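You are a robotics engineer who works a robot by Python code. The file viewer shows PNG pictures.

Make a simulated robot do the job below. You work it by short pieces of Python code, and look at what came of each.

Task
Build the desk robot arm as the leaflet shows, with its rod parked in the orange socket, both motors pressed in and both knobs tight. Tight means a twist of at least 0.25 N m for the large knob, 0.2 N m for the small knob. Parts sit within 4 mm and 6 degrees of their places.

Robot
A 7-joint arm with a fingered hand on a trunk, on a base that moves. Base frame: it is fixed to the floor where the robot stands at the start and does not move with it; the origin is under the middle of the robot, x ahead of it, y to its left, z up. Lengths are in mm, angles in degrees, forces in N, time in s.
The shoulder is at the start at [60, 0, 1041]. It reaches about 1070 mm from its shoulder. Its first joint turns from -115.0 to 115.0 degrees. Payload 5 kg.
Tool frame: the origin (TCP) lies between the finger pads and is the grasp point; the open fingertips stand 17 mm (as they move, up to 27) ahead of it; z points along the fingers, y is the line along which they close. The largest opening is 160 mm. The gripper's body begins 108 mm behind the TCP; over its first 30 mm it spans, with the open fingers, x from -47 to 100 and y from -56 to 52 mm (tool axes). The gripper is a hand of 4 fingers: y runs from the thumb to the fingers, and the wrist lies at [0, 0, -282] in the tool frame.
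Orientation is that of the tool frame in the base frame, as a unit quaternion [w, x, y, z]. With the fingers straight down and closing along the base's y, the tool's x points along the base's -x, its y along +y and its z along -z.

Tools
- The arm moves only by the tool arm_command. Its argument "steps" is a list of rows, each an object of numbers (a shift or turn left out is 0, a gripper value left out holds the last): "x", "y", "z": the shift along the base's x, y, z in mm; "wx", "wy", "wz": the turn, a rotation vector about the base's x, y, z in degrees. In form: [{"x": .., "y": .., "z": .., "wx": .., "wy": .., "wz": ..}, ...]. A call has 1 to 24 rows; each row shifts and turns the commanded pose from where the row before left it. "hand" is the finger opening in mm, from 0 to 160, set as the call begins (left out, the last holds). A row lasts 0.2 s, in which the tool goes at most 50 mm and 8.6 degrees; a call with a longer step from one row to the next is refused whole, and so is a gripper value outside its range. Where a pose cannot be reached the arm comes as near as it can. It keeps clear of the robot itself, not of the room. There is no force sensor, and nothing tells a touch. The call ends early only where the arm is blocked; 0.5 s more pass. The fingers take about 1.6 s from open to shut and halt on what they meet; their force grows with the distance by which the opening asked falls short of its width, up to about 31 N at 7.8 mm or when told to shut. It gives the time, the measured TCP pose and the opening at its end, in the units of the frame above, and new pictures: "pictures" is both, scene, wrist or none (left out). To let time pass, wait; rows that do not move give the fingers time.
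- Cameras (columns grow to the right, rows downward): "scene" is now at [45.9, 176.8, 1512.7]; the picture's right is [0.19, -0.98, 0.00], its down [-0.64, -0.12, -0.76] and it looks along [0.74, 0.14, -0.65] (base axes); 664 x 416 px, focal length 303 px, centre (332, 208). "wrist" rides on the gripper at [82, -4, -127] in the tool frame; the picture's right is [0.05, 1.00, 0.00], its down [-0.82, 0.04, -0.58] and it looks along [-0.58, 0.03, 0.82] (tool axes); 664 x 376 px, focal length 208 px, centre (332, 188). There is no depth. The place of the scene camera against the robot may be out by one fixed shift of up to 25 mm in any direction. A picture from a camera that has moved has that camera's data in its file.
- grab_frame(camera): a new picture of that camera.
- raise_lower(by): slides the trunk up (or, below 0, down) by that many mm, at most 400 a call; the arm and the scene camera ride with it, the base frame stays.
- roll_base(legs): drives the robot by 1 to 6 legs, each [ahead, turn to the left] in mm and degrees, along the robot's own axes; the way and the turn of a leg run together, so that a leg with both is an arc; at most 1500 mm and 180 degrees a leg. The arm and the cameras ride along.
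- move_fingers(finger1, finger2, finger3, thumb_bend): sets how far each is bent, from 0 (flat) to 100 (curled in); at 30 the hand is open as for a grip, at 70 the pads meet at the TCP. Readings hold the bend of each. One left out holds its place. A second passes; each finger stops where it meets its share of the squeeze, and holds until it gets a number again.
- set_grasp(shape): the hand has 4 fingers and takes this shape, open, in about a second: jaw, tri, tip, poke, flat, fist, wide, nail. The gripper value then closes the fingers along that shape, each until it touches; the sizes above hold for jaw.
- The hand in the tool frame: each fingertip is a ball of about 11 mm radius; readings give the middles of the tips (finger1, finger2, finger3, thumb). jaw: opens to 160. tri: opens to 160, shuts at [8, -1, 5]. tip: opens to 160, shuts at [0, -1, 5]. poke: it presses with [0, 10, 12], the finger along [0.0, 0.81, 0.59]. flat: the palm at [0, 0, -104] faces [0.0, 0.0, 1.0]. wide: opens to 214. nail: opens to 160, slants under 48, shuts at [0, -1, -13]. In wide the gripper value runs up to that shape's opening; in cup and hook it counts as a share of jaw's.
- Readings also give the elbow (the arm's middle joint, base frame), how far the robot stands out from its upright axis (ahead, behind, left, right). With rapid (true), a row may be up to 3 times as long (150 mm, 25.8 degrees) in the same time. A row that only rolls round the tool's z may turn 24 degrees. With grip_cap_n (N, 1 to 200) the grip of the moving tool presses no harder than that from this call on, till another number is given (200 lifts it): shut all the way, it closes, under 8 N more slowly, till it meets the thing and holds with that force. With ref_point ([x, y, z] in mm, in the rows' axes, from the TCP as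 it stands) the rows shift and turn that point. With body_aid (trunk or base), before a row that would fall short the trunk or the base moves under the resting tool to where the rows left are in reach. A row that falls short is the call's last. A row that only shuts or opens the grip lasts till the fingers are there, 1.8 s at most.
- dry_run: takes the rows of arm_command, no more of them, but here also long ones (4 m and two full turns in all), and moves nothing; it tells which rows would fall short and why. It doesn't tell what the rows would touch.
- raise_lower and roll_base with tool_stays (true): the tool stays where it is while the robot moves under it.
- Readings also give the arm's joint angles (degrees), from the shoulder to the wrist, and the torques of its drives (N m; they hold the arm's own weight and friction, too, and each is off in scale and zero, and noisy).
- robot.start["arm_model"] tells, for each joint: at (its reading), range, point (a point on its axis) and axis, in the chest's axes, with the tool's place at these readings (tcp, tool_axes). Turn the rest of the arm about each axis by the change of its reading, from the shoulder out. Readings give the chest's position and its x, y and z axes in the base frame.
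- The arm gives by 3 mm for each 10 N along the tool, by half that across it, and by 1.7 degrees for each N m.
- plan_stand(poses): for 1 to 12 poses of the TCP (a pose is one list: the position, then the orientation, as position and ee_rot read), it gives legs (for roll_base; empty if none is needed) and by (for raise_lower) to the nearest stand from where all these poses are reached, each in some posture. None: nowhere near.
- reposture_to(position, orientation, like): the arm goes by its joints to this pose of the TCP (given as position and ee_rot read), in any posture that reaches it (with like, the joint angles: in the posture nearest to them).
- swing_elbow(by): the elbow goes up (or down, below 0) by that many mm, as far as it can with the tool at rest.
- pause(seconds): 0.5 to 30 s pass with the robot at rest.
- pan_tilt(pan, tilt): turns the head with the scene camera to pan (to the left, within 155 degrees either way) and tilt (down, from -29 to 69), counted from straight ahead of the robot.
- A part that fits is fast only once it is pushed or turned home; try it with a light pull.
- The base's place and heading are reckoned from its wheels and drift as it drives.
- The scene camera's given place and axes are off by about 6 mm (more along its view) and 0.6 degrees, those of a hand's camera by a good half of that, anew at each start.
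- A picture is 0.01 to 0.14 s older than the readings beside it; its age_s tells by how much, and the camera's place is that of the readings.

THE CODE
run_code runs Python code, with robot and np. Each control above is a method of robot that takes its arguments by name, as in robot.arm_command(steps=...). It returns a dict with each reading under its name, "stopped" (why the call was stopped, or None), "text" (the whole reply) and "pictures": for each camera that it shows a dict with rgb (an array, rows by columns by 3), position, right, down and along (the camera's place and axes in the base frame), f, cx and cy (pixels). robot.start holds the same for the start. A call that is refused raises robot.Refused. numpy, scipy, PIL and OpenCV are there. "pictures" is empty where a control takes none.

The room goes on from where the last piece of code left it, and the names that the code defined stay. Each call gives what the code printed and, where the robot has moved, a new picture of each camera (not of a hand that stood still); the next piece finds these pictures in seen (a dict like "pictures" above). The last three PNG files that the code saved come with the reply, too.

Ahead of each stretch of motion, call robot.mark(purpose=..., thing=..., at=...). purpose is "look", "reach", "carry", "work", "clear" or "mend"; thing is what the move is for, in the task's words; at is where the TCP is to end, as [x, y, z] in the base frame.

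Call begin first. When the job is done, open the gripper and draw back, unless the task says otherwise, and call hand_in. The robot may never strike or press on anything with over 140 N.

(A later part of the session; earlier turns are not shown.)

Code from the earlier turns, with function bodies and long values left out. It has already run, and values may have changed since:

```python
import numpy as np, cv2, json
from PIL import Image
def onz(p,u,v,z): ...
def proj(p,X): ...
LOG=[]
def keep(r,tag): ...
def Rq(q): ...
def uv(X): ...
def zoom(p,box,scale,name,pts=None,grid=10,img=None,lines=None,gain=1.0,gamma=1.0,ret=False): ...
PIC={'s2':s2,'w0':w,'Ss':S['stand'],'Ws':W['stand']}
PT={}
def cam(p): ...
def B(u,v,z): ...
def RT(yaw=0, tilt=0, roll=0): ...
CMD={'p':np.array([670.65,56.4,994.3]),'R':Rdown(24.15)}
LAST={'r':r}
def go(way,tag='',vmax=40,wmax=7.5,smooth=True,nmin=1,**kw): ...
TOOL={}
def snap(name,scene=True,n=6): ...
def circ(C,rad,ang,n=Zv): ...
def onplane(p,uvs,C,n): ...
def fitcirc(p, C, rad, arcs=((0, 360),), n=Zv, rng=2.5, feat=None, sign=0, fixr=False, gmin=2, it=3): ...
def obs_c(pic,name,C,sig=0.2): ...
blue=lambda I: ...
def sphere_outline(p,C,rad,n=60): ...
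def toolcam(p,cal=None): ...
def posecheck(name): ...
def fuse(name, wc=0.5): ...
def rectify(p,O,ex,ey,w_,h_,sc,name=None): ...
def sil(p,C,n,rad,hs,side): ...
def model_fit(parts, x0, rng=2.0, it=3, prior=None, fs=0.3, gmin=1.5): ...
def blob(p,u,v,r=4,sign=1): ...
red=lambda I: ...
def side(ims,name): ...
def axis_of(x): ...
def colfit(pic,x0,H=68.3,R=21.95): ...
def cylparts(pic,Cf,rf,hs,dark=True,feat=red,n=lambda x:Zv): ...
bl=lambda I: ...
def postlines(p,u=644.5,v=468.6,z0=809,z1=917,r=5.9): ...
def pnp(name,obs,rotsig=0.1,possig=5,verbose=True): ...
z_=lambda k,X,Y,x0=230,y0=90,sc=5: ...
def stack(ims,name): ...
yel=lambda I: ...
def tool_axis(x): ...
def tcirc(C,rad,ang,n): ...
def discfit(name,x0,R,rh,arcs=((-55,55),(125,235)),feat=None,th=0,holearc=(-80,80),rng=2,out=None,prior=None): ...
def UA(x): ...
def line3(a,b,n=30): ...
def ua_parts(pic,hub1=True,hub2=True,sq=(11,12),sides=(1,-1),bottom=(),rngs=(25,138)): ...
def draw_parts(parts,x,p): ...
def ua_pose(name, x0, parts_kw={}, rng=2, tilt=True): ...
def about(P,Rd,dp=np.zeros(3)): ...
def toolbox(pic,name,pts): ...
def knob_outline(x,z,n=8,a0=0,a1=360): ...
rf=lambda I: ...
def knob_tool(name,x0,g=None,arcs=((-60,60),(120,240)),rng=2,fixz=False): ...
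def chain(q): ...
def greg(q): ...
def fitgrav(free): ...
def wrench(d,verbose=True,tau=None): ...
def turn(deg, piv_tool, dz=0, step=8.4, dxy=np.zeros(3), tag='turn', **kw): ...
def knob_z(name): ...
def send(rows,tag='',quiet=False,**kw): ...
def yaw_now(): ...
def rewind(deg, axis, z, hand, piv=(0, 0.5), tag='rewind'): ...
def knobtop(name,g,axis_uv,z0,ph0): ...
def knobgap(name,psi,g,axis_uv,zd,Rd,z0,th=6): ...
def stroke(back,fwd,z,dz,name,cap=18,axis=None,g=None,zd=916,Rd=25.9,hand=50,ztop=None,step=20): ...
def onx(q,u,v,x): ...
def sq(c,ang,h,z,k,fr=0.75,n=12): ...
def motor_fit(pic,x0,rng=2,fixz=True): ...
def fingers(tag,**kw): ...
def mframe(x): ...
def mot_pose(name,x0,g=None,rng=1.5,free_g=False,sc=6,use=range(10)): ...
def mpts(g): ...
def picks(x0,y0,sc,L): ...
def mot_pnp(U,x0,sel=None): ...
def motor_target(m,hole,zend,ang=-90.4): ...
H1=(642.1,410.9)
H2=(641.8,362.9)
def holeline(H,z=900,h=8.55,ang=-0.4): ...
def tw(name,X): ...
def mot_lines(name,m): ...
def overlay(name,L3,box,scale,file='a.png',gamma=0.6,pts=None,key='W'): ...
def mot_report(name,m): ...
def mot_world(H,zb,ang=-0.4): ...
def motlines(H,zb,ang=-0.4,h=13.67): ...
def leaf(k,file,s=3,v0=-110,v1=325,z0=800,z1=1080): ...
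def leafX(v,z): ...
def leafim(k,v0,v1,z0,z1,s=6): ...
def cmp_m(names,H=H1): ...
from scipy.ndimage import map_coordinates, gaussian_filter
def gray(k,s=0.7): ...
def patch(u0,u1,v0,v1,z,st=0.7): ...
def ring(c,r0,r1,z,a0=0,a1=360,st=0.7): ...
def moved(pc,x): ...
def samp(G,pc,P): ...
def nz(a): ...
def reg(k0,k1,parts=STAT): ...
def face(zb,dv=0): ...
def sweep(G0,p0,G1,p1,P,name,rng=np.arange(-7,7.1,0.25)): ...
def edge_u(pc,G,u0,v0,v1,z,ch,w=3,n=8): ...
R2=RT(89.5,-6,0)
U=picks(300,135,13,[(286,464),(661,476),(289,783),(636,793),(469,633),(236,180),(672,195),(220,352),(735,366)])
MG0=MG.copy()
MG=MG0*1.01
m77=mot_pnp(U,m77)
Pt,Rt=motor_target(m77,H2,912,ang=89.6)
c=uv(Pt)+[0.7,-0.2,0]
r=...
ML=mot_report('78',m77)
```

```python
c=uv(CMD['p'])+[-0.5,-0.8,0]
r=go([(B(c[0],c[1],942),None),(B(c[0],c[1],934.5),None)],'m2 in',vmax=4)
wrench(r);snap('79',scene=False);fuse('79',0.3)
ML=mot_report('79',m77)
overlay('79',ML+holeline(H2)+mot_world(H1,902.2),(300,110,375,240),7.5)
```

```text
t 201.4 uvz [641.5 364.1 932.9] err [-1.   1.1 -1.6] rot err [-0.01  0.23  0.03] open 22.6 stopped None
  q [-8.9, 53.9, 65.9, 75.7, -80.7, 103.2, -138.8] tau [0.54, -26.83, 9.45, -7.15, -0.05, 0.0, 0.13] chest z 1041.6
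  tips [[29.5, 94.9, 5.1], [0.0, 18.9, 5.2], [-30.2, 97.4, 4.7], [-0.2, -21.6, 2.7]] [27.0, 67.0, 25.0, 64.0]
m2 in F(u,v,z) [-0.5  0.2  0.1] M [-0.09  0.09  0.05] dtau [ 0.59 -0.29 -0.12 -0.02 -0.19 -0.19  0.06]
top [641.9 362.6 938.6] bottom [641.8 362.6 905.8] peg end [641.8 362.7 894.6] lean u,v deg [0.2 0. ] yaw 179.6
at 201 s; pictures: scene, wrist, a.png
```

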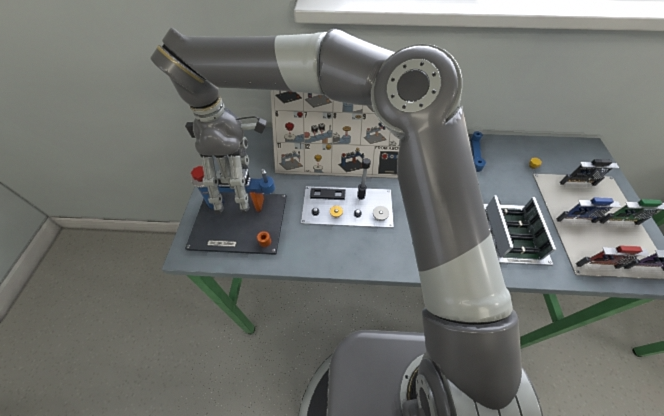

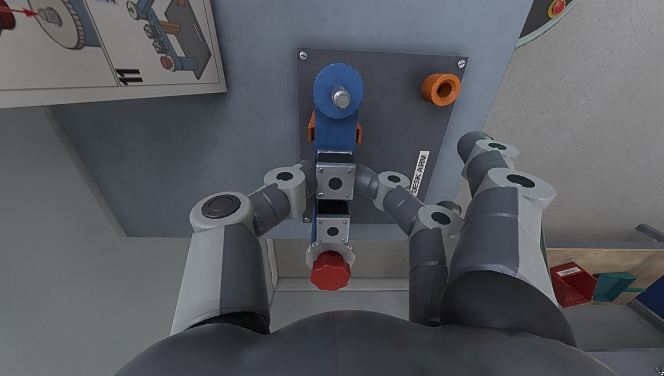

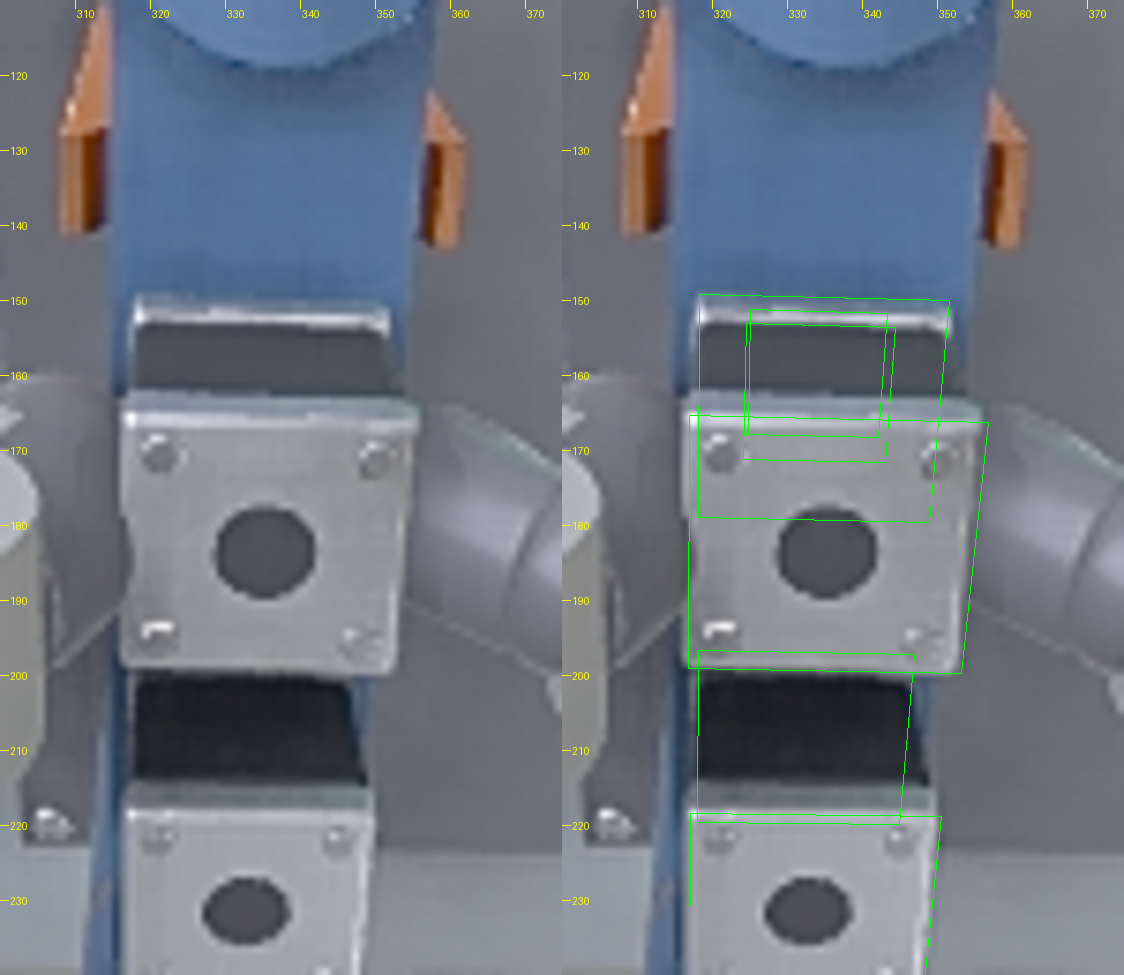

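```python
robot.mark(purpose='work',thing='second motor (press in)',at=list(B(c[0],c[1],930)))
r=go([(B(c[0],c[1],922),None)],'m2 press',vmax=3.2)
wrench(r);snap('80',scene=False);fuse('80',0.0)
ML=mot_report('80',m77)
overlay('80',ML+holeline(H2)+mot_world(H1,902.2),(300,110,375,250),7)
```

```text
t 202.8 uvz [641.7 363.5 927.3] err [-0.8  0.5  5.3] rot err [ 0.38 -0.02  0.11] open 22.8 stopped None
  q [-8.5, 54.8, 66.8, 76.1, -81.8, 102.9, -138.0] tau [0.64, -18.92, 4.22, -3.19, -0.32, -0.39, 0.03] chest z 1041.1
  tips [[29.5, 94.9, 5.1], [0.0, 18.9, 5.2], [-30.0, 96.3, 3.8], [0.4, -21.5, 2.6]] [27.0, 67.0, 26.0, 64.0]
m2 press F(u,v,z) [-1.2  0.7 16.6] M [-0.02  0.1  -0.05] dtau [ 0.69  7.66 -5.56  3.77 -0.46 -0.57 -0.04]
top [641.9 363.4 932.7] bottom [641.9 363.6 900. ] peg end [642.  363.7 888.7] lean u,v deg [ 0.  -0.4] yaw 179.6
at 203 s; pictures: scene, wrist, a.png
```

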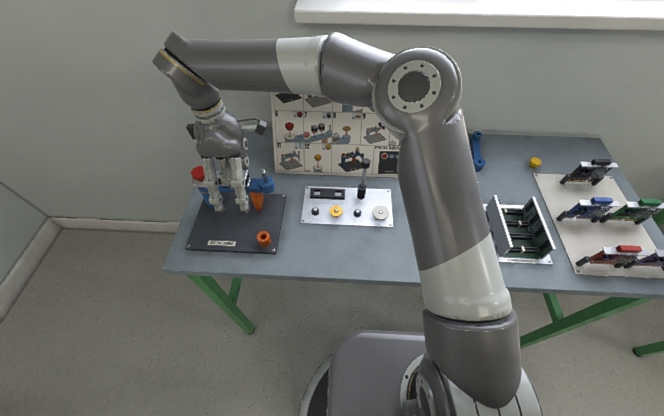

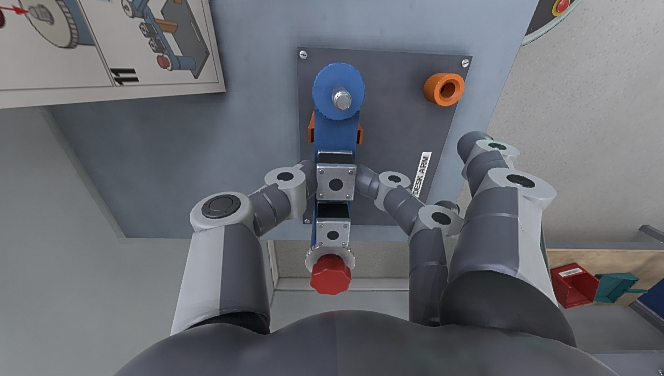

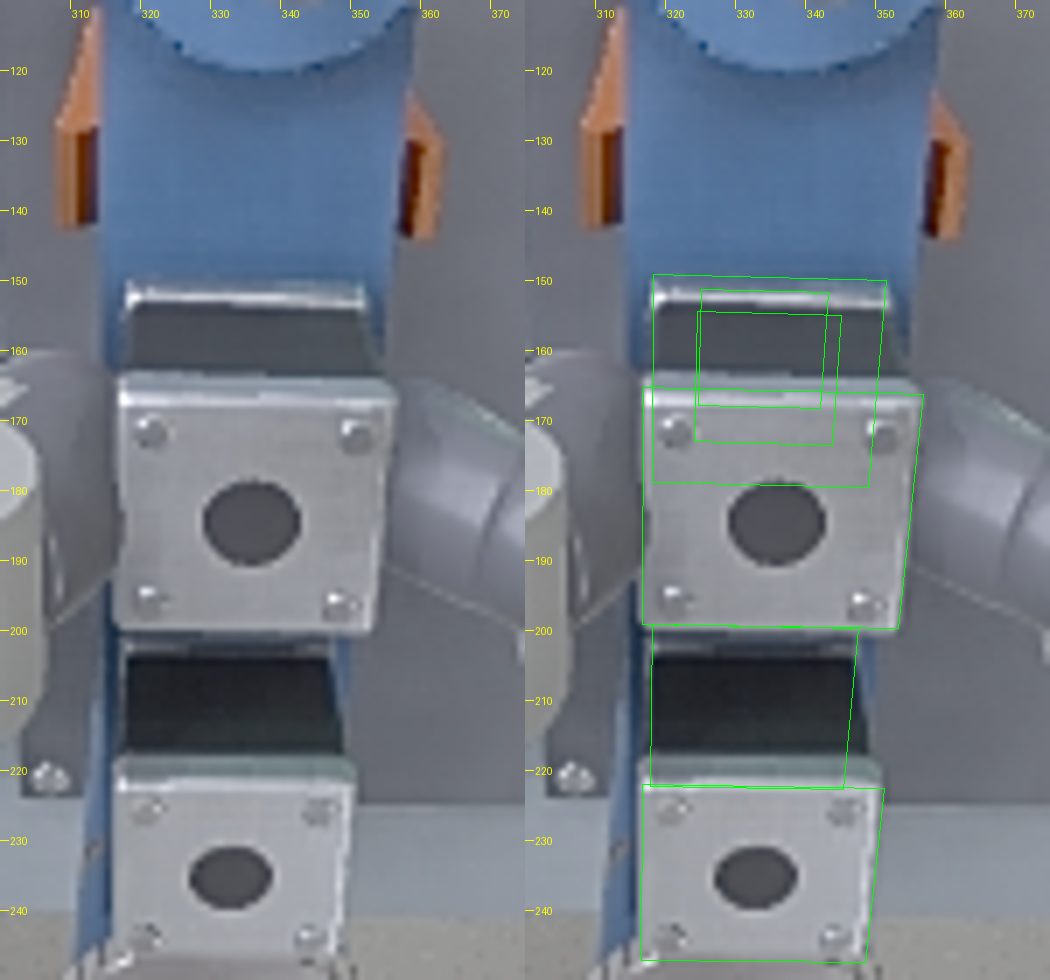

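```python
def topxy(name,U,z): return uv(np.array(onz(cam('W'+name),U[0],U[1],z)).ravel()[:3])
for z in (934,935,936): print(z,topxy('80',(335.9,184.7),z),topxy('80',(332.9,235.3),z))
r=go([(B(c[0],c[1],916.5),None)],'m2 press b',vmax=3);wrench(r)
snap('81',scene=False);fuse('81',0.0)
za=np.mean([uv(TOOL['81']['fp'])[2],uv(np.array(r['position']))[2]]);print('actual z',za)
r=go([(B(c[0],c[1],za+1+3.2),None)],'m2 pull',vmax=5);wrench(r)
snap('82',scene=False);fuse('82',0.0)
ims=[zoom(cam('W'+n),(300,110,375,250),7,'',gamma=0.6,ret=True) for n in ('80','81','82')]
w,h=ims[0].size;im=Image.new('RGB',(w*3,h))
for i,a in enumerate(ims): im.paste(a,(i*w,0))
im.save('a.png')
```

```text
934 [642.  363.7 934. ] [642.5 411.7 934. ]
935 [642.  363.2 935. ] [642.5 410.8 935. ]
936 [642.1 362.6 936. ] [642.6 409.9 936. ]
t 203.7 uvz [642.  363.6 927.1] err [-0.5  0.6 10.6] rot err [ 0.47 -0.08  0.11] open 24.4 stopped None
  q [-8.5, 54.8, 66.8, 76.2, -81.8, 102.6, -137.8] tau [0.28, -14.77, 2.52, -0.19, 0.3, -0.25, 0.1] chest z 1041.1
  tips [[29.5, 94.9, 5.1], [0.1, 18.3, 4.1], [-29.2, 94.8, 4.5], [0.2, -20.4, 2.1]] [27.0, 66.0, 27.0, 64.0]
m2 press b F(u,v,z) [ 1.1  1.  24.8] M [-0.2   0.18  0.01] dtau [ 0.33 11.8  -7.27  6.77  0.16 -0.42  0.03]
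actual z 927.3
t 204.7 uvz [641.4 364.2 929.5] err [-1.1  1.2 -2. ] rot err [0.09 0.17 0.1 ] open 23.0 stopped None
  q [-8.7, 54.4, 66.4, 75.9, -81.3, 103.3, -138.6] tau [1.79, -28.69, 10.24, -7.57, -0.23, 0.5, 0.1] chest z 1040.1
  tips [[29.5, 94.9, 5.1], [-0.2, 18.7, 4.6], [-29.2, 94.8, 4.5], [-0.6, -21.3, 2.6]] [27.0, 66.0, 27.0, 65.0]
m2 pull F(u,v,z) [-0.1  2.8 -4.1] M [-0.13  0.16  0.01] dtau [ 1.84 -2.13  0.56 -0.54 -0.38  0.31  0.03]
at 205 s; pictures: scene, wrist, a.png
```

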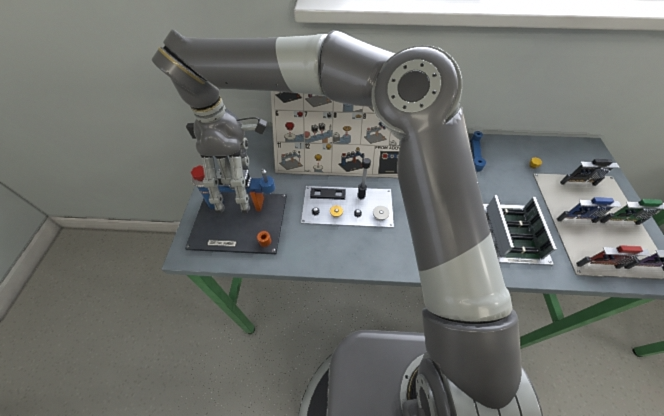

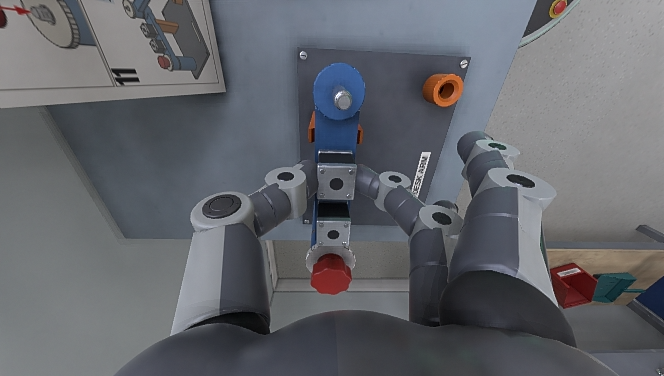

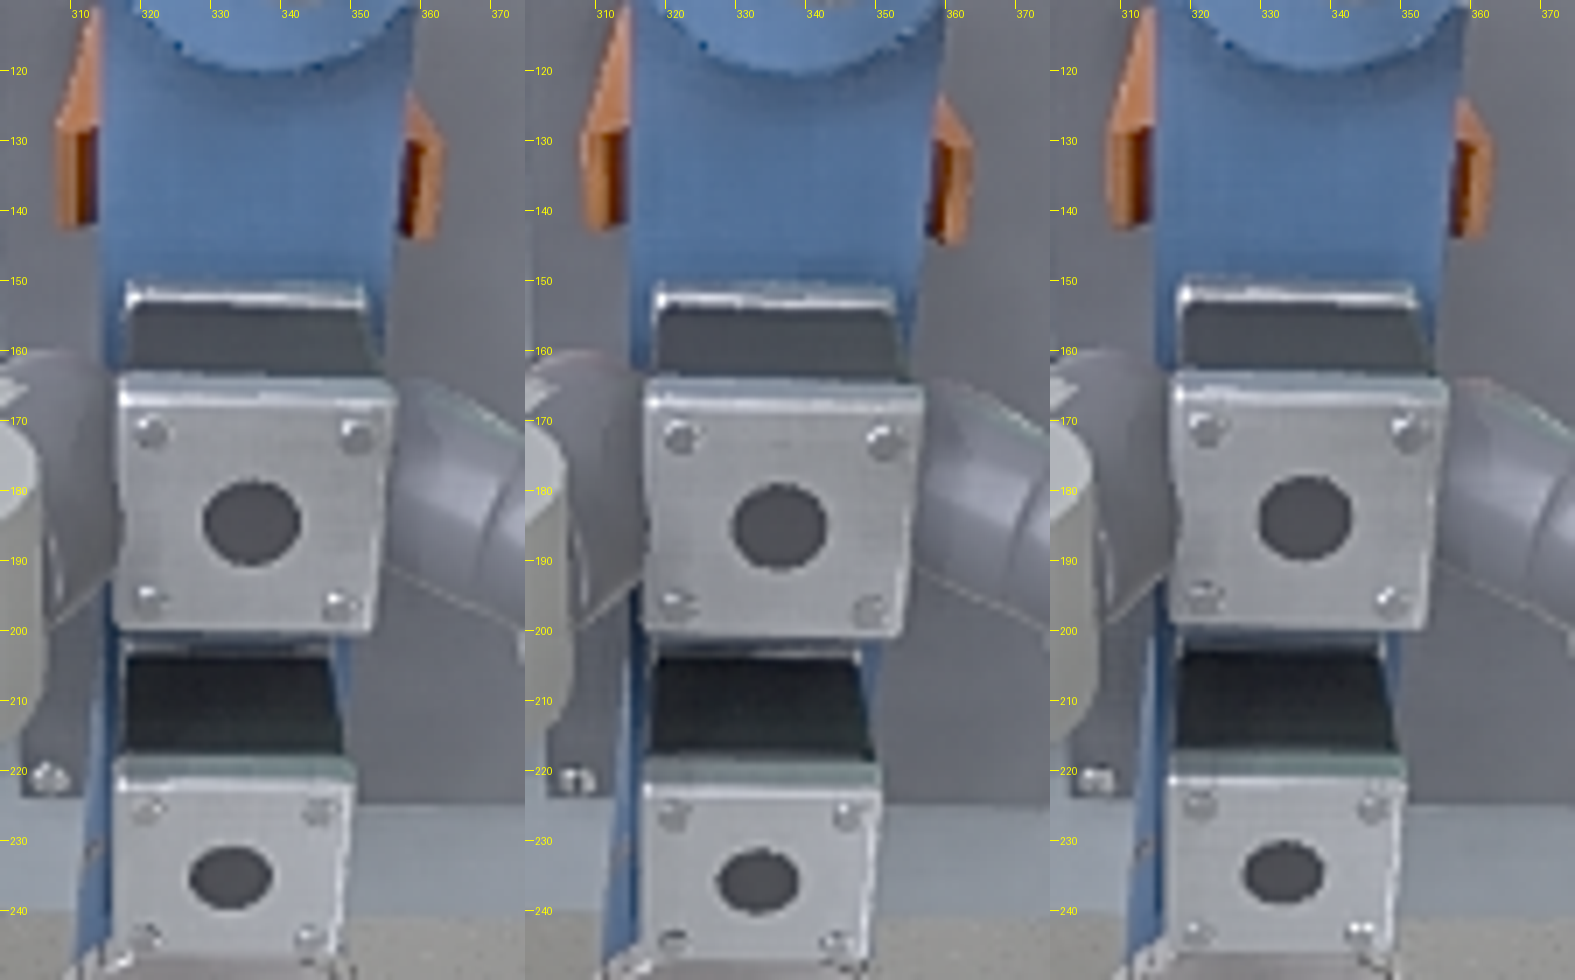

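```python
c=uv(CMD['p'])
r=go([(B(c[0],c[1],c[2]+1.5),None)],'m2 pull b',vmax=5);wrench(r)
snap('83',scene=False);fuse('83',0.0)
ims=[zoom(cam('W'+n),(300,110,375,250),7,'',gamma=0.6,ret=True) for n in ('80','83')]
w,h=ims[0].size;im=Image.new('RGB',(w*2,h))
for i,a in enumerate(ims): im.paste(a,(i*w,0))
im.save('a.png')
print(PT.keys())
for i,d in enumerate(LOG):
    if 'nail' in str(d.get('shape')) : print(i,d['tag'],np.round(uv(np.array(d['position'])),1),d['opening'],d['fingertips'],np.round(np.degrees((Rq(d['ee_rot'])*RT(0,0,0).inv()).as_rotvec()),1))
```

```text
t 205.1 uvz [641.3 364.1 929.7] err [-1.2  1.1 -3.3] rot err [0.09 0.17 0.1 ] open 23.2 stopped None
  q [-8.6, 54.3, 66.5, 76.0, -81.3, 103.1, -138.6] tau [1.7, -30.48, 9.59, -8.51, -0.34, 1.11, 0.0] chest z 1040.3
  tips [[29.5, 94.9, 5.1], [-0.2, 18.7, 4.6], [-29.2, 94.8, 4.5], [-0.6, -21.3, 2.6]] [27.0, 66.0, 27.0, 65.0]
m2 pull b F(u,v,z) [-0.2  4.9 -7.3] M [ 0.13 -0.01 -0.07] dtau [ 1.75 -3.96 -0.09 -1.47 -0.48  0.93 -0.07]
dict_keys(['bBL', 'bBR', 'bFL', 'bFR', 'cBL', 'col', 'ff', 'fn', 'lBR', 'm1', 'm2', 'pin', 'post', 'red', 'rod', 'sock', 'sq1', 'sq2', 'tBL', 'tBR', 'tFL', 'tFR', 'uh', 'w1', 'w2', 'y1', 'y2', 'yk', 'dC', 'dS', 'w1c', 'w2c', 'y1c', 'y2c', 'hBL', 'hFL', 'm1BL', 'm1FL', 'rBL', 'rBR', 'rFL', 'rFR', 'rbB', 'rbL', 'rbR', 'rfB', 'rfF', 'tC', 'colS', 'tip'])
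22 nail [583.1 468.3 925.1] 159.8 [[30.2, 122.2, -13.3], [0.5, 84.2, 9.3], [-30.1, 121.6, -12.0], [-0.3, -83.1, 8.7]] [ 2.4 -5.5 -0.2]
23 nail 48 [585.7 467.7 880.2] 58.4 [[29.7, 124.3, -14.2], [0.2, 35.0, -10.3], [-30.2, 124.2, -15.3], [0.0, -45.8, 1.4]] [ 2.4 -5.5 -0.2]
24 pause [585.6 467.8 880.4] 50.4 [[29.7, 124.3, -14.2], [0.5, 34.3, -10.7], [-30.6, 125.0, -14.7], [-0.7, -37.9, -10.3]] [ 2.4 -5.5 -0.2]
25 nails down [596.9 468.8 812.3] 50.8 [[29.7, 124.3, -14.2], [0.8, 35.0, -10.1], [-30.6, 125.0, -14.7], [0.3, -36.3, -11.8]] [ 2.2 -5.5 -0.3]
26 nails touch [597.1 468.7 811.8] 51.2 [[29.7, 124.3, -14.2], [0.8, 35.0, -10.1], [-30.6, 125.0, -14.7], [0.3, -36.3, -11.8]] [ 2.4 -5.6 -0.3]
27 nail grip y1 [595.3 469.3 810.5] 33.4 [[30.1, 102.6, 1.3], [-0.7, 26.7, -12.2], [-29.9, 103.3, -0.8], [-0.3, -31.7, -13.9]] [ 2.5 -5.4 -0.2]
28 lift y1 b [593.1 469.7 826.5] 33.5 [[29.7, 100.0, 2.1], [-0.7, 26.7, -12.2], [-30.3, 101.6, 1.9], [0.0, -30.5, -14.5]] [ 2.4 -5.5 -0.2]
29 y1 over post b [643.  468.7 934.6] 33.4 [[29.7, 100.0, 2.1], [-0.7, 26.7, -12.2], [-30.3, 101.6, 1.9], [0.0, -30.5, -14.5]] [ 2.2 -5.3 -0.2]
30 y1 on post [641.5 468.  909.4] 33.8 [[29.7, 100.0, 2.1], [-0.7, 26.7, -12.2], [-30.3, 101.6, 1.9], [0.0, -30.5, -14.5]] [ 2.3 -5.4 -0.3]
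31 y1 down [641.4 467.1 881.5] 33.5 [[29.7, 100.0, 2.1], [-0.7, 26.7, -12.2], [-30.3, 101.6, 1.9], [0.0, -30.5, -14.5]] [ 2.3 -5.4 -0.3]
32 release y1 [641.4 467.3 881.5] 49.8 [[30.4, 124.1, -13.5], [-0.6, 34.8, -10.3], [-29.8, 122.4, -11.6], [-0.5, -38.3, -11.5]] [ 2.3 -5.4 -0.3]
33 clear y1 [630.8 451.1 966.1] 49.8 [[30.9, 124.1, -15.3], [-0.6, 34.8, -10.3], [-29.8, 122.4, -11.6], [-0.5, -38.3, -11.5]] [ 1.4 -2.6  1.7]
46 nail [629.8 383.3 975.6] 159.3 [[29.0, 116.6, -7.8], [0.1, 89.7, 6.5], [-29.9, 118.7, -9.1], [0.0, -89.8, 6.6]] [-0.   0.1 84.1]
47 over w1 [614.8  70.8 857.3] 50.2 [[30.4, 125.6, -15.1], [0.4, 35.4, -9.5], [-29.9, 125.4, -14.6], [-0.2, -38.8, -13.2]] [ 3.8 -4.5 29.8]
48 at w1 [622.6  69.8 816.6] 50.1 [[30.4, 125.6, -15.1], [0.4, 35.4, -9.5], [-29.9, 125.4, -14.6], [-0.2, -38.8, -13.2]] [ 3.7 -4.5 29.8]
49 grip w1 [622.7  71.9 817. ] 43.0 [[29.0, 97.0, 4.1], [-0.2, 28.7, -12.0], [-31.1, 103.3, 1.2], [0.3, -36.4, -13.6]] [ 3.8 -4.5 29.7]
50 lift w1 [622.5  73.8 833.3] 43.0 [[30.2, 95.5, 4.7], [-0.2, 28.7, -12.0], [-29.4, 96.0, 3.9], [0.3, -36.4, -13.6]] [ 3.7 -4.7 29.9]
51 w1 over post [640.8 466.3 936.1] 42.9 [[30.2, 95.5, 4.7], [-0.2, 28.7, -12.0], [-29.4, 96.0, 3.9], [0.0, -35.1, -12.5]] [ 3.6 -4.7 29.8]
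52 w1 down [641.6 468.1 914.2] 43.0 [[30.2, 95.5, 4.7], [0.0, 28.2, -11.8], [-30.7, 94.2, 4.0], [0.0, -35.1, -12.5]] [ 3.7 -4.7 29.9]
53 release w1 [641.7 468.  914.7] 51.7 [[29.8, 109.9, -3.0], [0.3, 36.1, -9.0], [-30.3, 110.4, -4.7], [-0.6, -39.3, -8.8]] [ 3.7 -4.7 29.9]
54 clear w1 [617.5 455.5 976. ] 51.3 [[29.2, 125.4, -15.3], [0.3, 36.1, -9.0], [-30.1, 122.4, -13.4], [-0.6, -38.2, -11.9]] [ 2.4 -2.3 34. ]
at 205 s; pictures: scene, wrist, a.png
```

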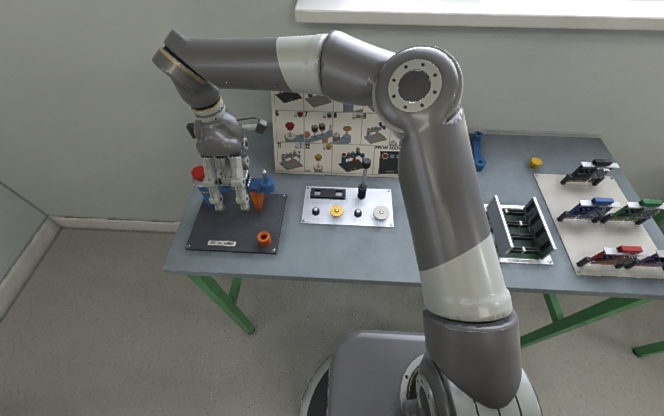

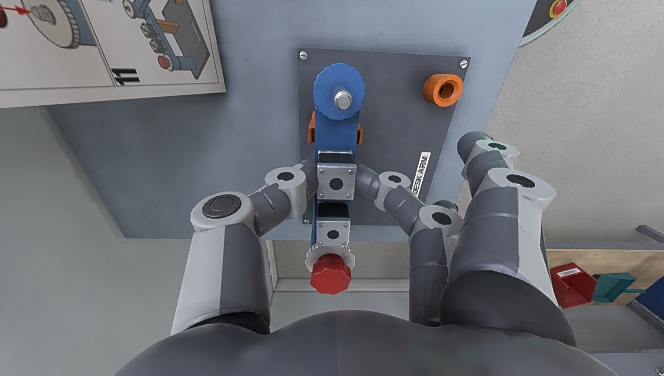

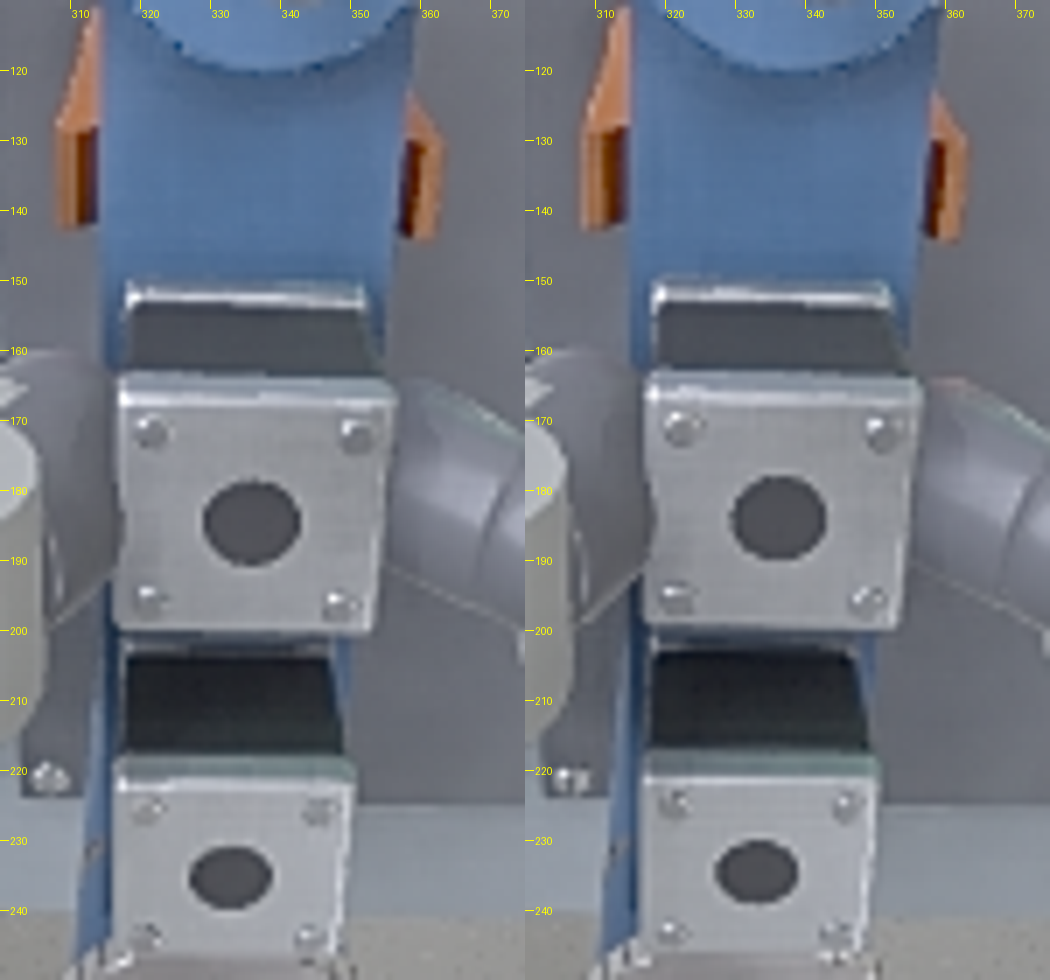

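```python
RN=RT(89.5,0,0)
robot.mark(purpose='clear',thing='second motor',at=list(B(640,345,1000)))
r=send([dict(x=0)],'release m2',hand=50,grip_cap_n=200,quiet=True)
r=go([(B(642.4,363,965),None),(B(640,345,1000),RN)],'clear m2',vmax=25,quiet=True)
snap('84');fuse('84',0.3)
robot.mark(purpose='reach',thing='small brass washer',at=list(B(623,129.4,814)))
r=robot.set_grasp(shape='nail');r['tag']='nail';keep(r,'nail');LAST['r']=r
r=go([(B(634,270,1003),RN),(B(624,160,935),RN),(B(623.5,129.5,852),RN)],'over y2',vmax=30,hand=43)
wrench(r);snap('85');fuse('85',0.4)
zoom(cam('W85'),(270,90,400,220),7,'a.png',gamma=0.8,lines=[proj(cam('W85'),circ(B(625,129.4,816.2),18,np.arange(0,361,5.)))])
```

```text
t 211.5 uvz [622.5 128.8 851.9] err [-1.  -0.7 -0.1] rot err [-0.12 -0.19  0.13] open 45.4 stopped None
  q [34.6, 51.7, 78.9, 116.2, -79.7, 77.9, -131.3] tau [0.22, -18.75, 10.17, -5.65, -0.01, -0.08, 0.14] chest z 1041.8
  tips [[30.7, 120.4, -10.1], [0.3, 30.8, -11.4], [-30.4, 120.5, -11.0], [-0.7, -35.4, -14.5]] [5.0, 64.0, 4.0, 50.0]
over y2 F(u,v,z) [ 0.1  0.2 -0.7] M [-0.04  0.16  0.06] dtau [ 0.27 -0.68  0.17 -0.01 -0.09 -0.08  0.06]
at 212 s; pictures: scene, wrist, a.png
```

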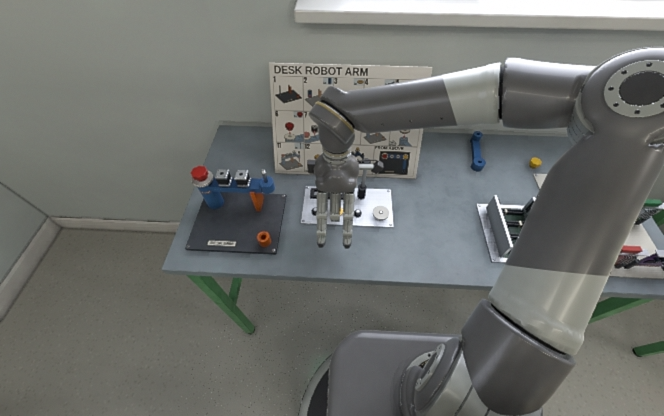

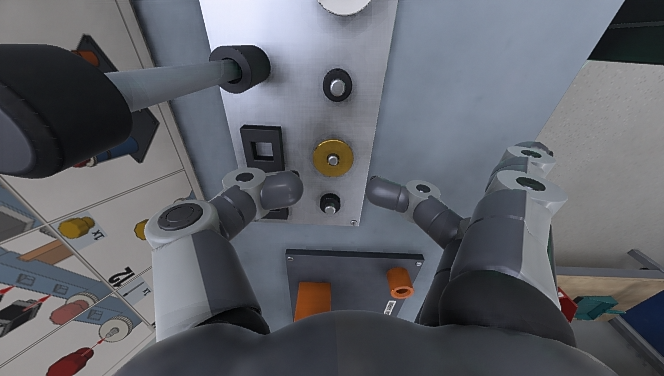

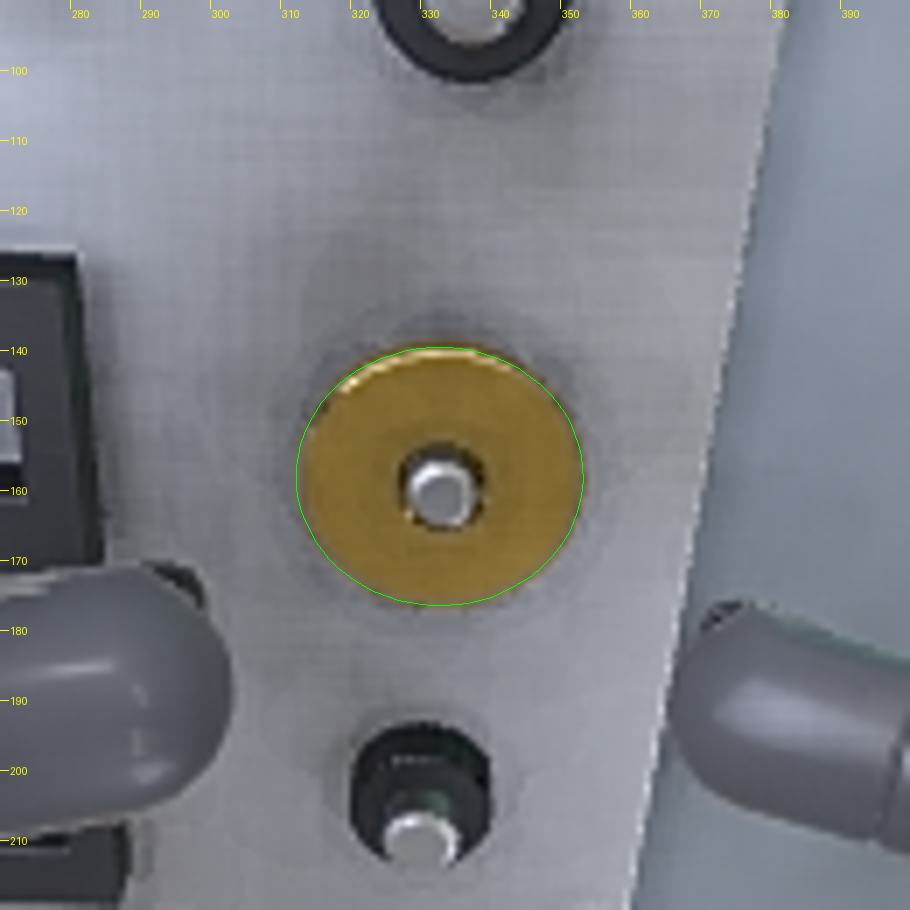

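```python
r=go([(B(623.3,129.5,814.2),RN)],'at y2',vmax=13)
wrench(r)
r=send([dict(x=0)]*7,'grip y2',hand=20,grip_cap_n=5.5);wrench(r)
snap('86',scene=False);fuse('86',0.4)
zoom(cam('W86'),(270,125,400,235),8,'a.png',gamma=0.8,lines=[proj(cam('W86'),circ(B(625,129.4,816.2),18,np.arange(0,361,5.)))])
```

```text
t 212.7 uvz [623.6 130.4 814.2] err [0.3 0.9 0. ] rot err [-0.12 -0.19  0.13] open 41.9 stopped None
  q [32.2, 54.2, 74.4, 117.0, -82.4, 73.9, -127.8] tau [0.26, -19.56, 10.87, -4.46, 0.07, -0.15, 0.16] chest z 1041.8
  tips [[30.7, 120.4, -10.1], [0.1, 31.6, -11.8], [-29.9, 124.7, -14.5], [-0.7, -35.4, -14.5]] [5.0, 64.0, 1.0, 50.0]
at y2 F(u,v,z) [ 1.  -0.  -1.2] M [-0.11  0.33  0.07] dtau [ 0.31 -0.56  0.74  0.44 -0.   -0.14  0.08]
t 215.8 uvz [623.3 130.4 814.1] err [ 0.   0.9 -0.1] rot err [ 0.03 -0.16  0.13] open 26.3 stopped None
  q [32.2, 54.2, 74.5, 116.9, -82.3, 74.0, -127.9] tau [0.02, -18.57, 9.19, -5.71, -0.38, -0.53, 0.06] chest z 1041.8
  tips [[30.0, 97.6, 2.8], [0.8, 23.9, -11.4], [-29.3, 98.1, 2.5], [-0.5, -26.9, -14.1]] [24.0, 69.0, 24.0, 53.0]
grip y2 F(u,v,z) [-2.7 -0.8  3.4] M [-0.03 -0.12 -0.01] dtau [ 0.07  0.43 -0.96 -0.79 -0.46 -0.52 -0.02]
at 216 s; pictures: scene, wrist, a.png
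```

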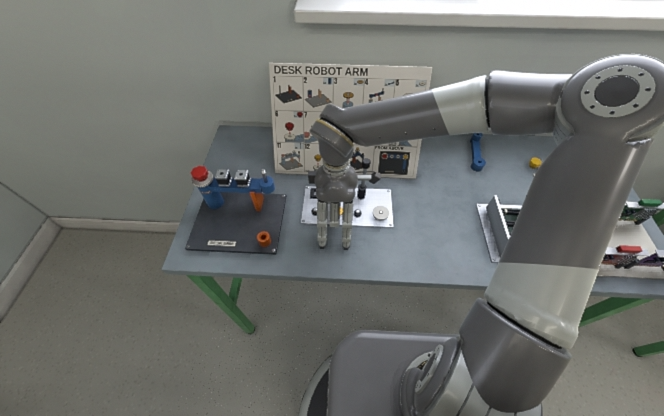

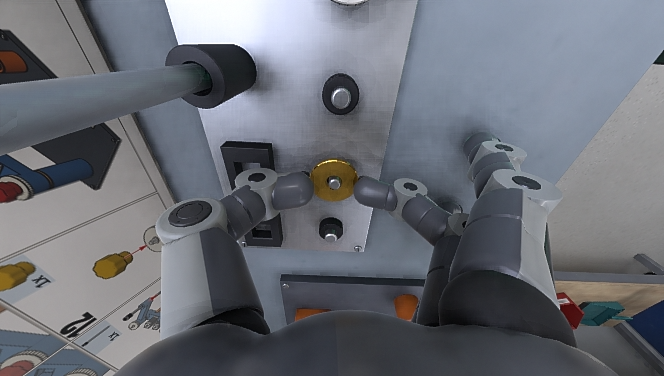

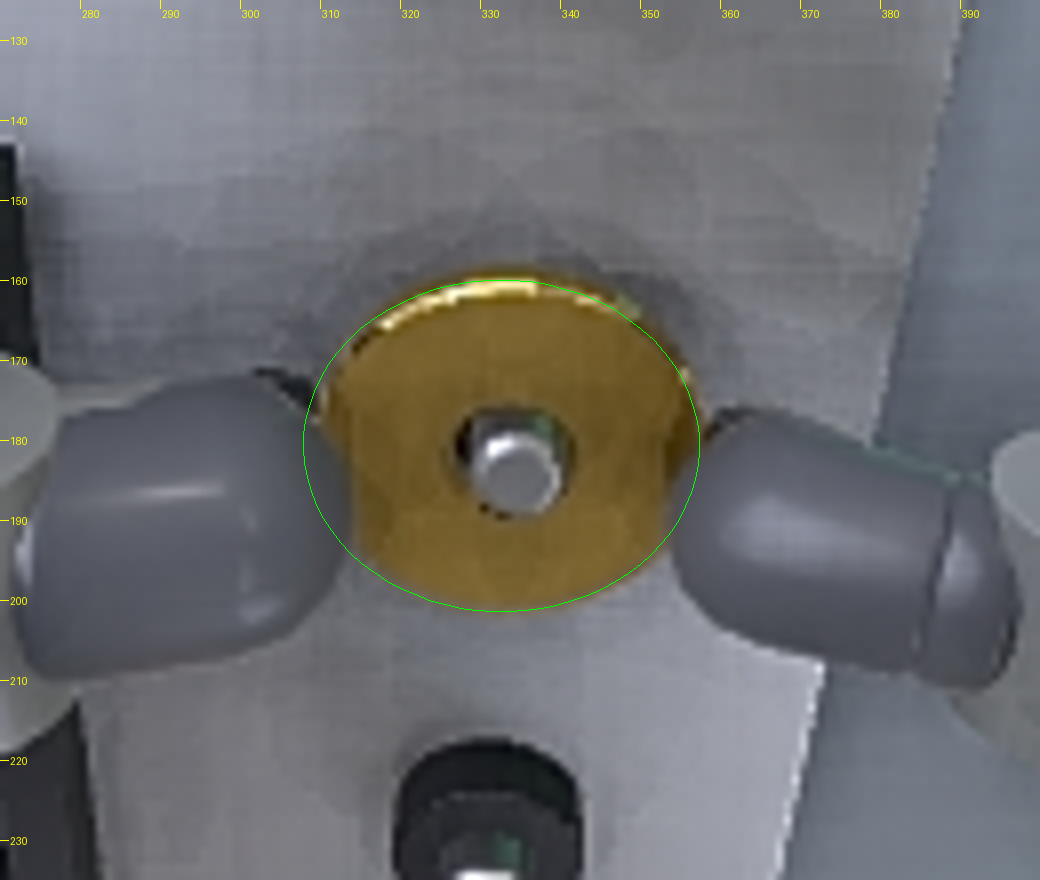

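```python
robot.mark(purpose='carry',thing='small brass washer',at=list(B(640,306,913)))
r=go([(B(623.3,129.5,836),RN)],'lift y2',vmax=7)
wrench(r);snap('87',scene=False);fuse('87',0.4)
q=toolcam(PIC['W87'])
def disc_tool(name,R,z0=-2,arcs=((40,140),(220,320)),hole=None,feat=None,x0=(0,-1.5),box=(270,125,400,235),file='a.png'):
    q=toolcam(PIC['W'+name])
    zoom(q,box,8,file,gamma=0.8,lines=[proj(q,np.c_[x0[0]+rr*np.cos(np.radians(np.arange(0,361,5))),x0[1]+rr*np.sin(np.radians(np.arange(0,361,5))),np.full(73,z0)]) for rr in ([R]+([hole] if hole else []))])
disc_tool('87',17.7,-2.2,hole=5.6,x0=(0,-1))
```

```text
t 217.1 uvz [623.8 129.2 833.1] err [ 0.5 -0.3 -2.9] rot err [ 0.03 -0.16  0.13] open 25.6 stopped None
  q [33.5, 52.3, 76.5, 116.7, -80.3, 75.5, -129.8] tau [-0.13, -18.68, 10.43, -5.86, 0.06, 0.09, 0.07] chest z 1041.8
  tips [[30.0, 97.6, 2.8], [0.8, 23.9, -11.4], [-30.1, 96.8, 4.2], [-0.5, -26.9, -14.1]] [24.0, 69.0, 25.0, 53.0]
lift y2 F(u,v,z) [-0.2  0.1 -1.7] M [ 0.06 -0.07 -0.01] dtau [-0.08 -0.24  0.45 -0.49 -0.02  0.09 -0.01]
at 217 s; pictures: scene, wrist, a.png
```

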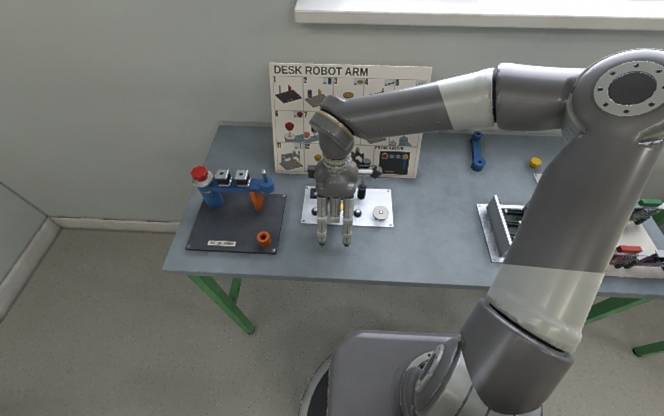

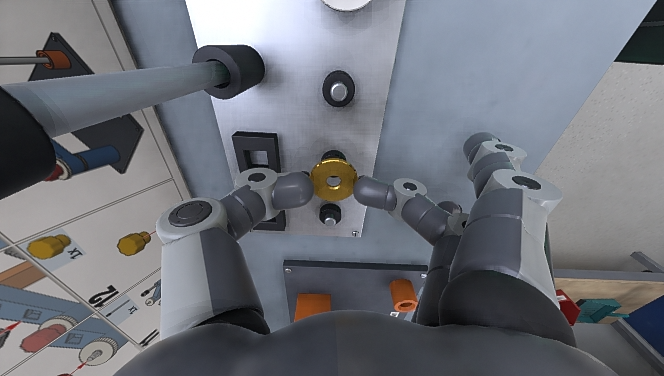

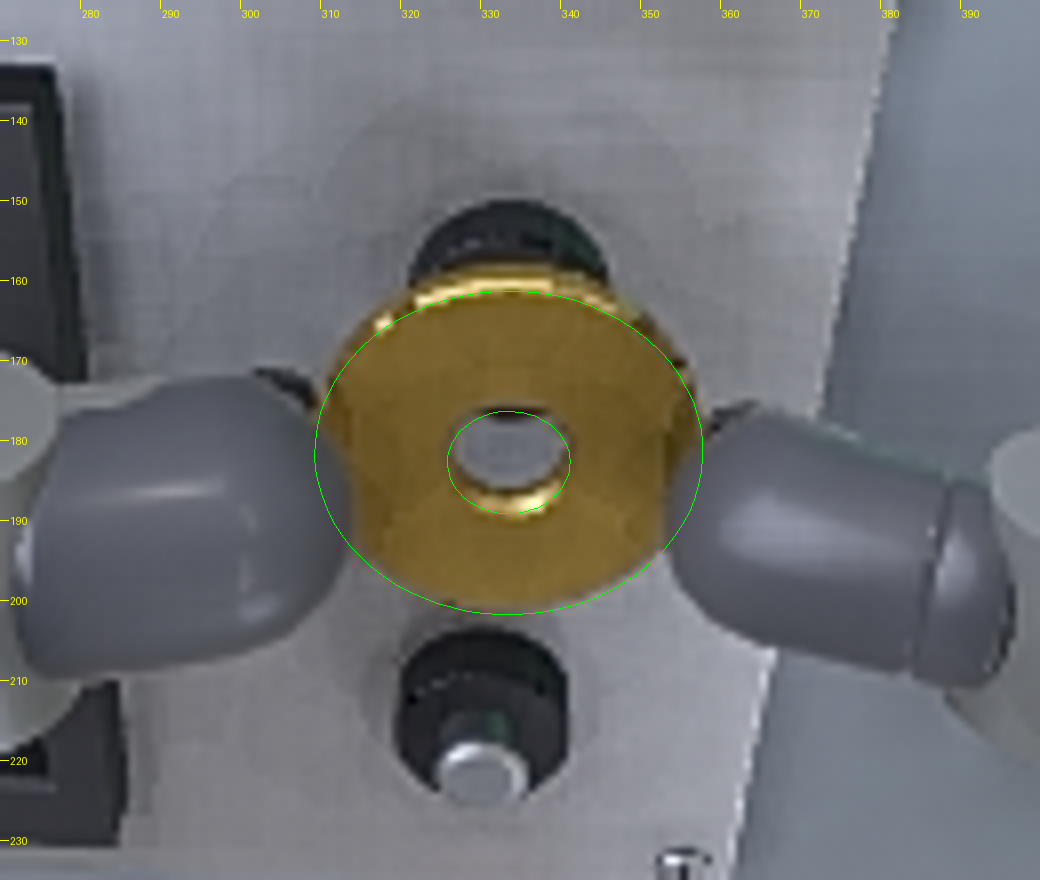

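```python
ims=[]
for n in ['78','79','83','84']:
    pc=cam('W'+n)
    C,rad,rms,E=fitcirc(pc,B(641.4,306.1,910),17.9,arcs=((110,250),(290,430)),feat=blue)
    print(n,'hub',uv(C),round(rad,2),round(rms,2),'tcp-cmd',uv(TOOL[n]['fp'])-uv(TOOL[n]['cp']))
    c=proj(pc,B(641.4,306.1,940)[None])[0];box=(int(c[0])-22,int(c[1])-22,int(c[0])+22,int(c[1])+22)
    A=np.arange(0,361,10.)
    ims.append(zoom(pc,box,10,'',gamma=0.7,ret=True,lines=[proj(pc,circ(B(641.4,306.1,952.5),2.8,A)),proj(pc,circ(B(641.4,306.1,943.5),5,A)),proj(pc,circ(B(641.4,306.1,910),5,A))]))
    ims.append(zoom(pc,box,10,'',gamma=0.7,ret=True))
w,h=ims[0].size;im=Image.new('RGB',(w*4,h*2))
for i,a in enumerate(ims): im.paste(a,((i//2)*w,(i%2)*h))
im.save('a.png')
```

```text
Traceback (most recent call last):
  File "code16", line 28, in fitcirc
    d,g=edge_search(p,P,N,rng if k==0 else min(rng,1.5),feat,sign);ok=g>gmin;E=(P+N*d[:,None])[ok]
        ~~~~~~~~~~~^^^^^^^^^^^^^^^^^^^^^^^^^^^^^^^^^^^^^^^^^^^^^^^
  File "code16", line 7, in edge_search
    I=samp(p,pts[:,0:1]+nrm[:,0:1]*sS,pts[:,1:2]+nrm[:,1:2]*sS)
  File "code116", line 17, in samp
    U=proj(pc,P)-0.5;return np.stack([map_coordinates(g,[U[:,1],U[:,0]],order=3,prefilter=False) for g in G],1)
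      ~~~~^^^^^^
  File "code2", line 10, in proj
    X=np.atleast_2d(np.array(X,float))-np.array(p['position'])
                                                ~^^^^^^^^^^^^
IndexError: only integers, slices (`:`), ellipsis (`...`), numpy.newaxis (`None`) and integer or boolean arrays are valid indices
at 217 s; pictures: none, as the robot has not moved
```

```python
import linecache,re
def samp(p,U,V):
    return np.stack([map_coordinates(p['rgb'][:,:,c].astype(np.float32),[V-.5,U-.5],order=1,mode='nearest') for c in range(3)],-1)
ims=[]
for n in ['78','79','83','84']:
    pc=cam('W'+n)
    C_,rad,rms,E=fitcirc(pc,B(641.4,306.1,910),17.9,arcs=((140,400),),feat=blue)
    print(n,'hub',uv(C_),round(rad,2),round(rms,2),'tcp-cmd',uv(TOOL[n]['fp'])-uv(TOOL[n]['cp']))
    c=proj(pc,B(641.4,306.1,940)[None])[0];box=(int(c[0])-22,int(c[1])-22,int(c[0])+22,int(c[1])+22)
    A_=np.arange(0,361,10.)
    ims.append(zoom(pc,box,10,'',gamma=0.7,ret=True,lines=[proj(pc,circ(B(641.4,306.1,952.5),2.8,A_)),proj(pc,circ(B(641.4,306.1,943.5),5,A_)),proj(pc,circ(B(641.4,306.1,910),5,A_))]))
    ims.append(zoom(pc,box,10,'',gamma=0.7,ret=True))
w,h=ims[0].size;im=Image.new('RGB',(w*4,h*2))
for i,a in enumerate(ims): im.paste(a,((i//2)*w,(i%2)*h))
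im.save('a.png')
```

```text
78 hub [640.8 305.7 910. ] 17.86 0.18 tcp-cmd [-0.5  1.   0. ]
79 hub [641.4 305.9 910. ] 17.9 0.18 tcp-cmd [-0.1  0.7 -1.1]
83 hub [640.9 306.5 910. ] 17.9 0.18 tcp-cmd [-0.5  1.2 -3.3]
84 hub [641.5 305.5 910. ] 18.01 0.67 tcp-cmd [-0.1  0.5 -1.5]
at 217 s; pictures: a.png
```

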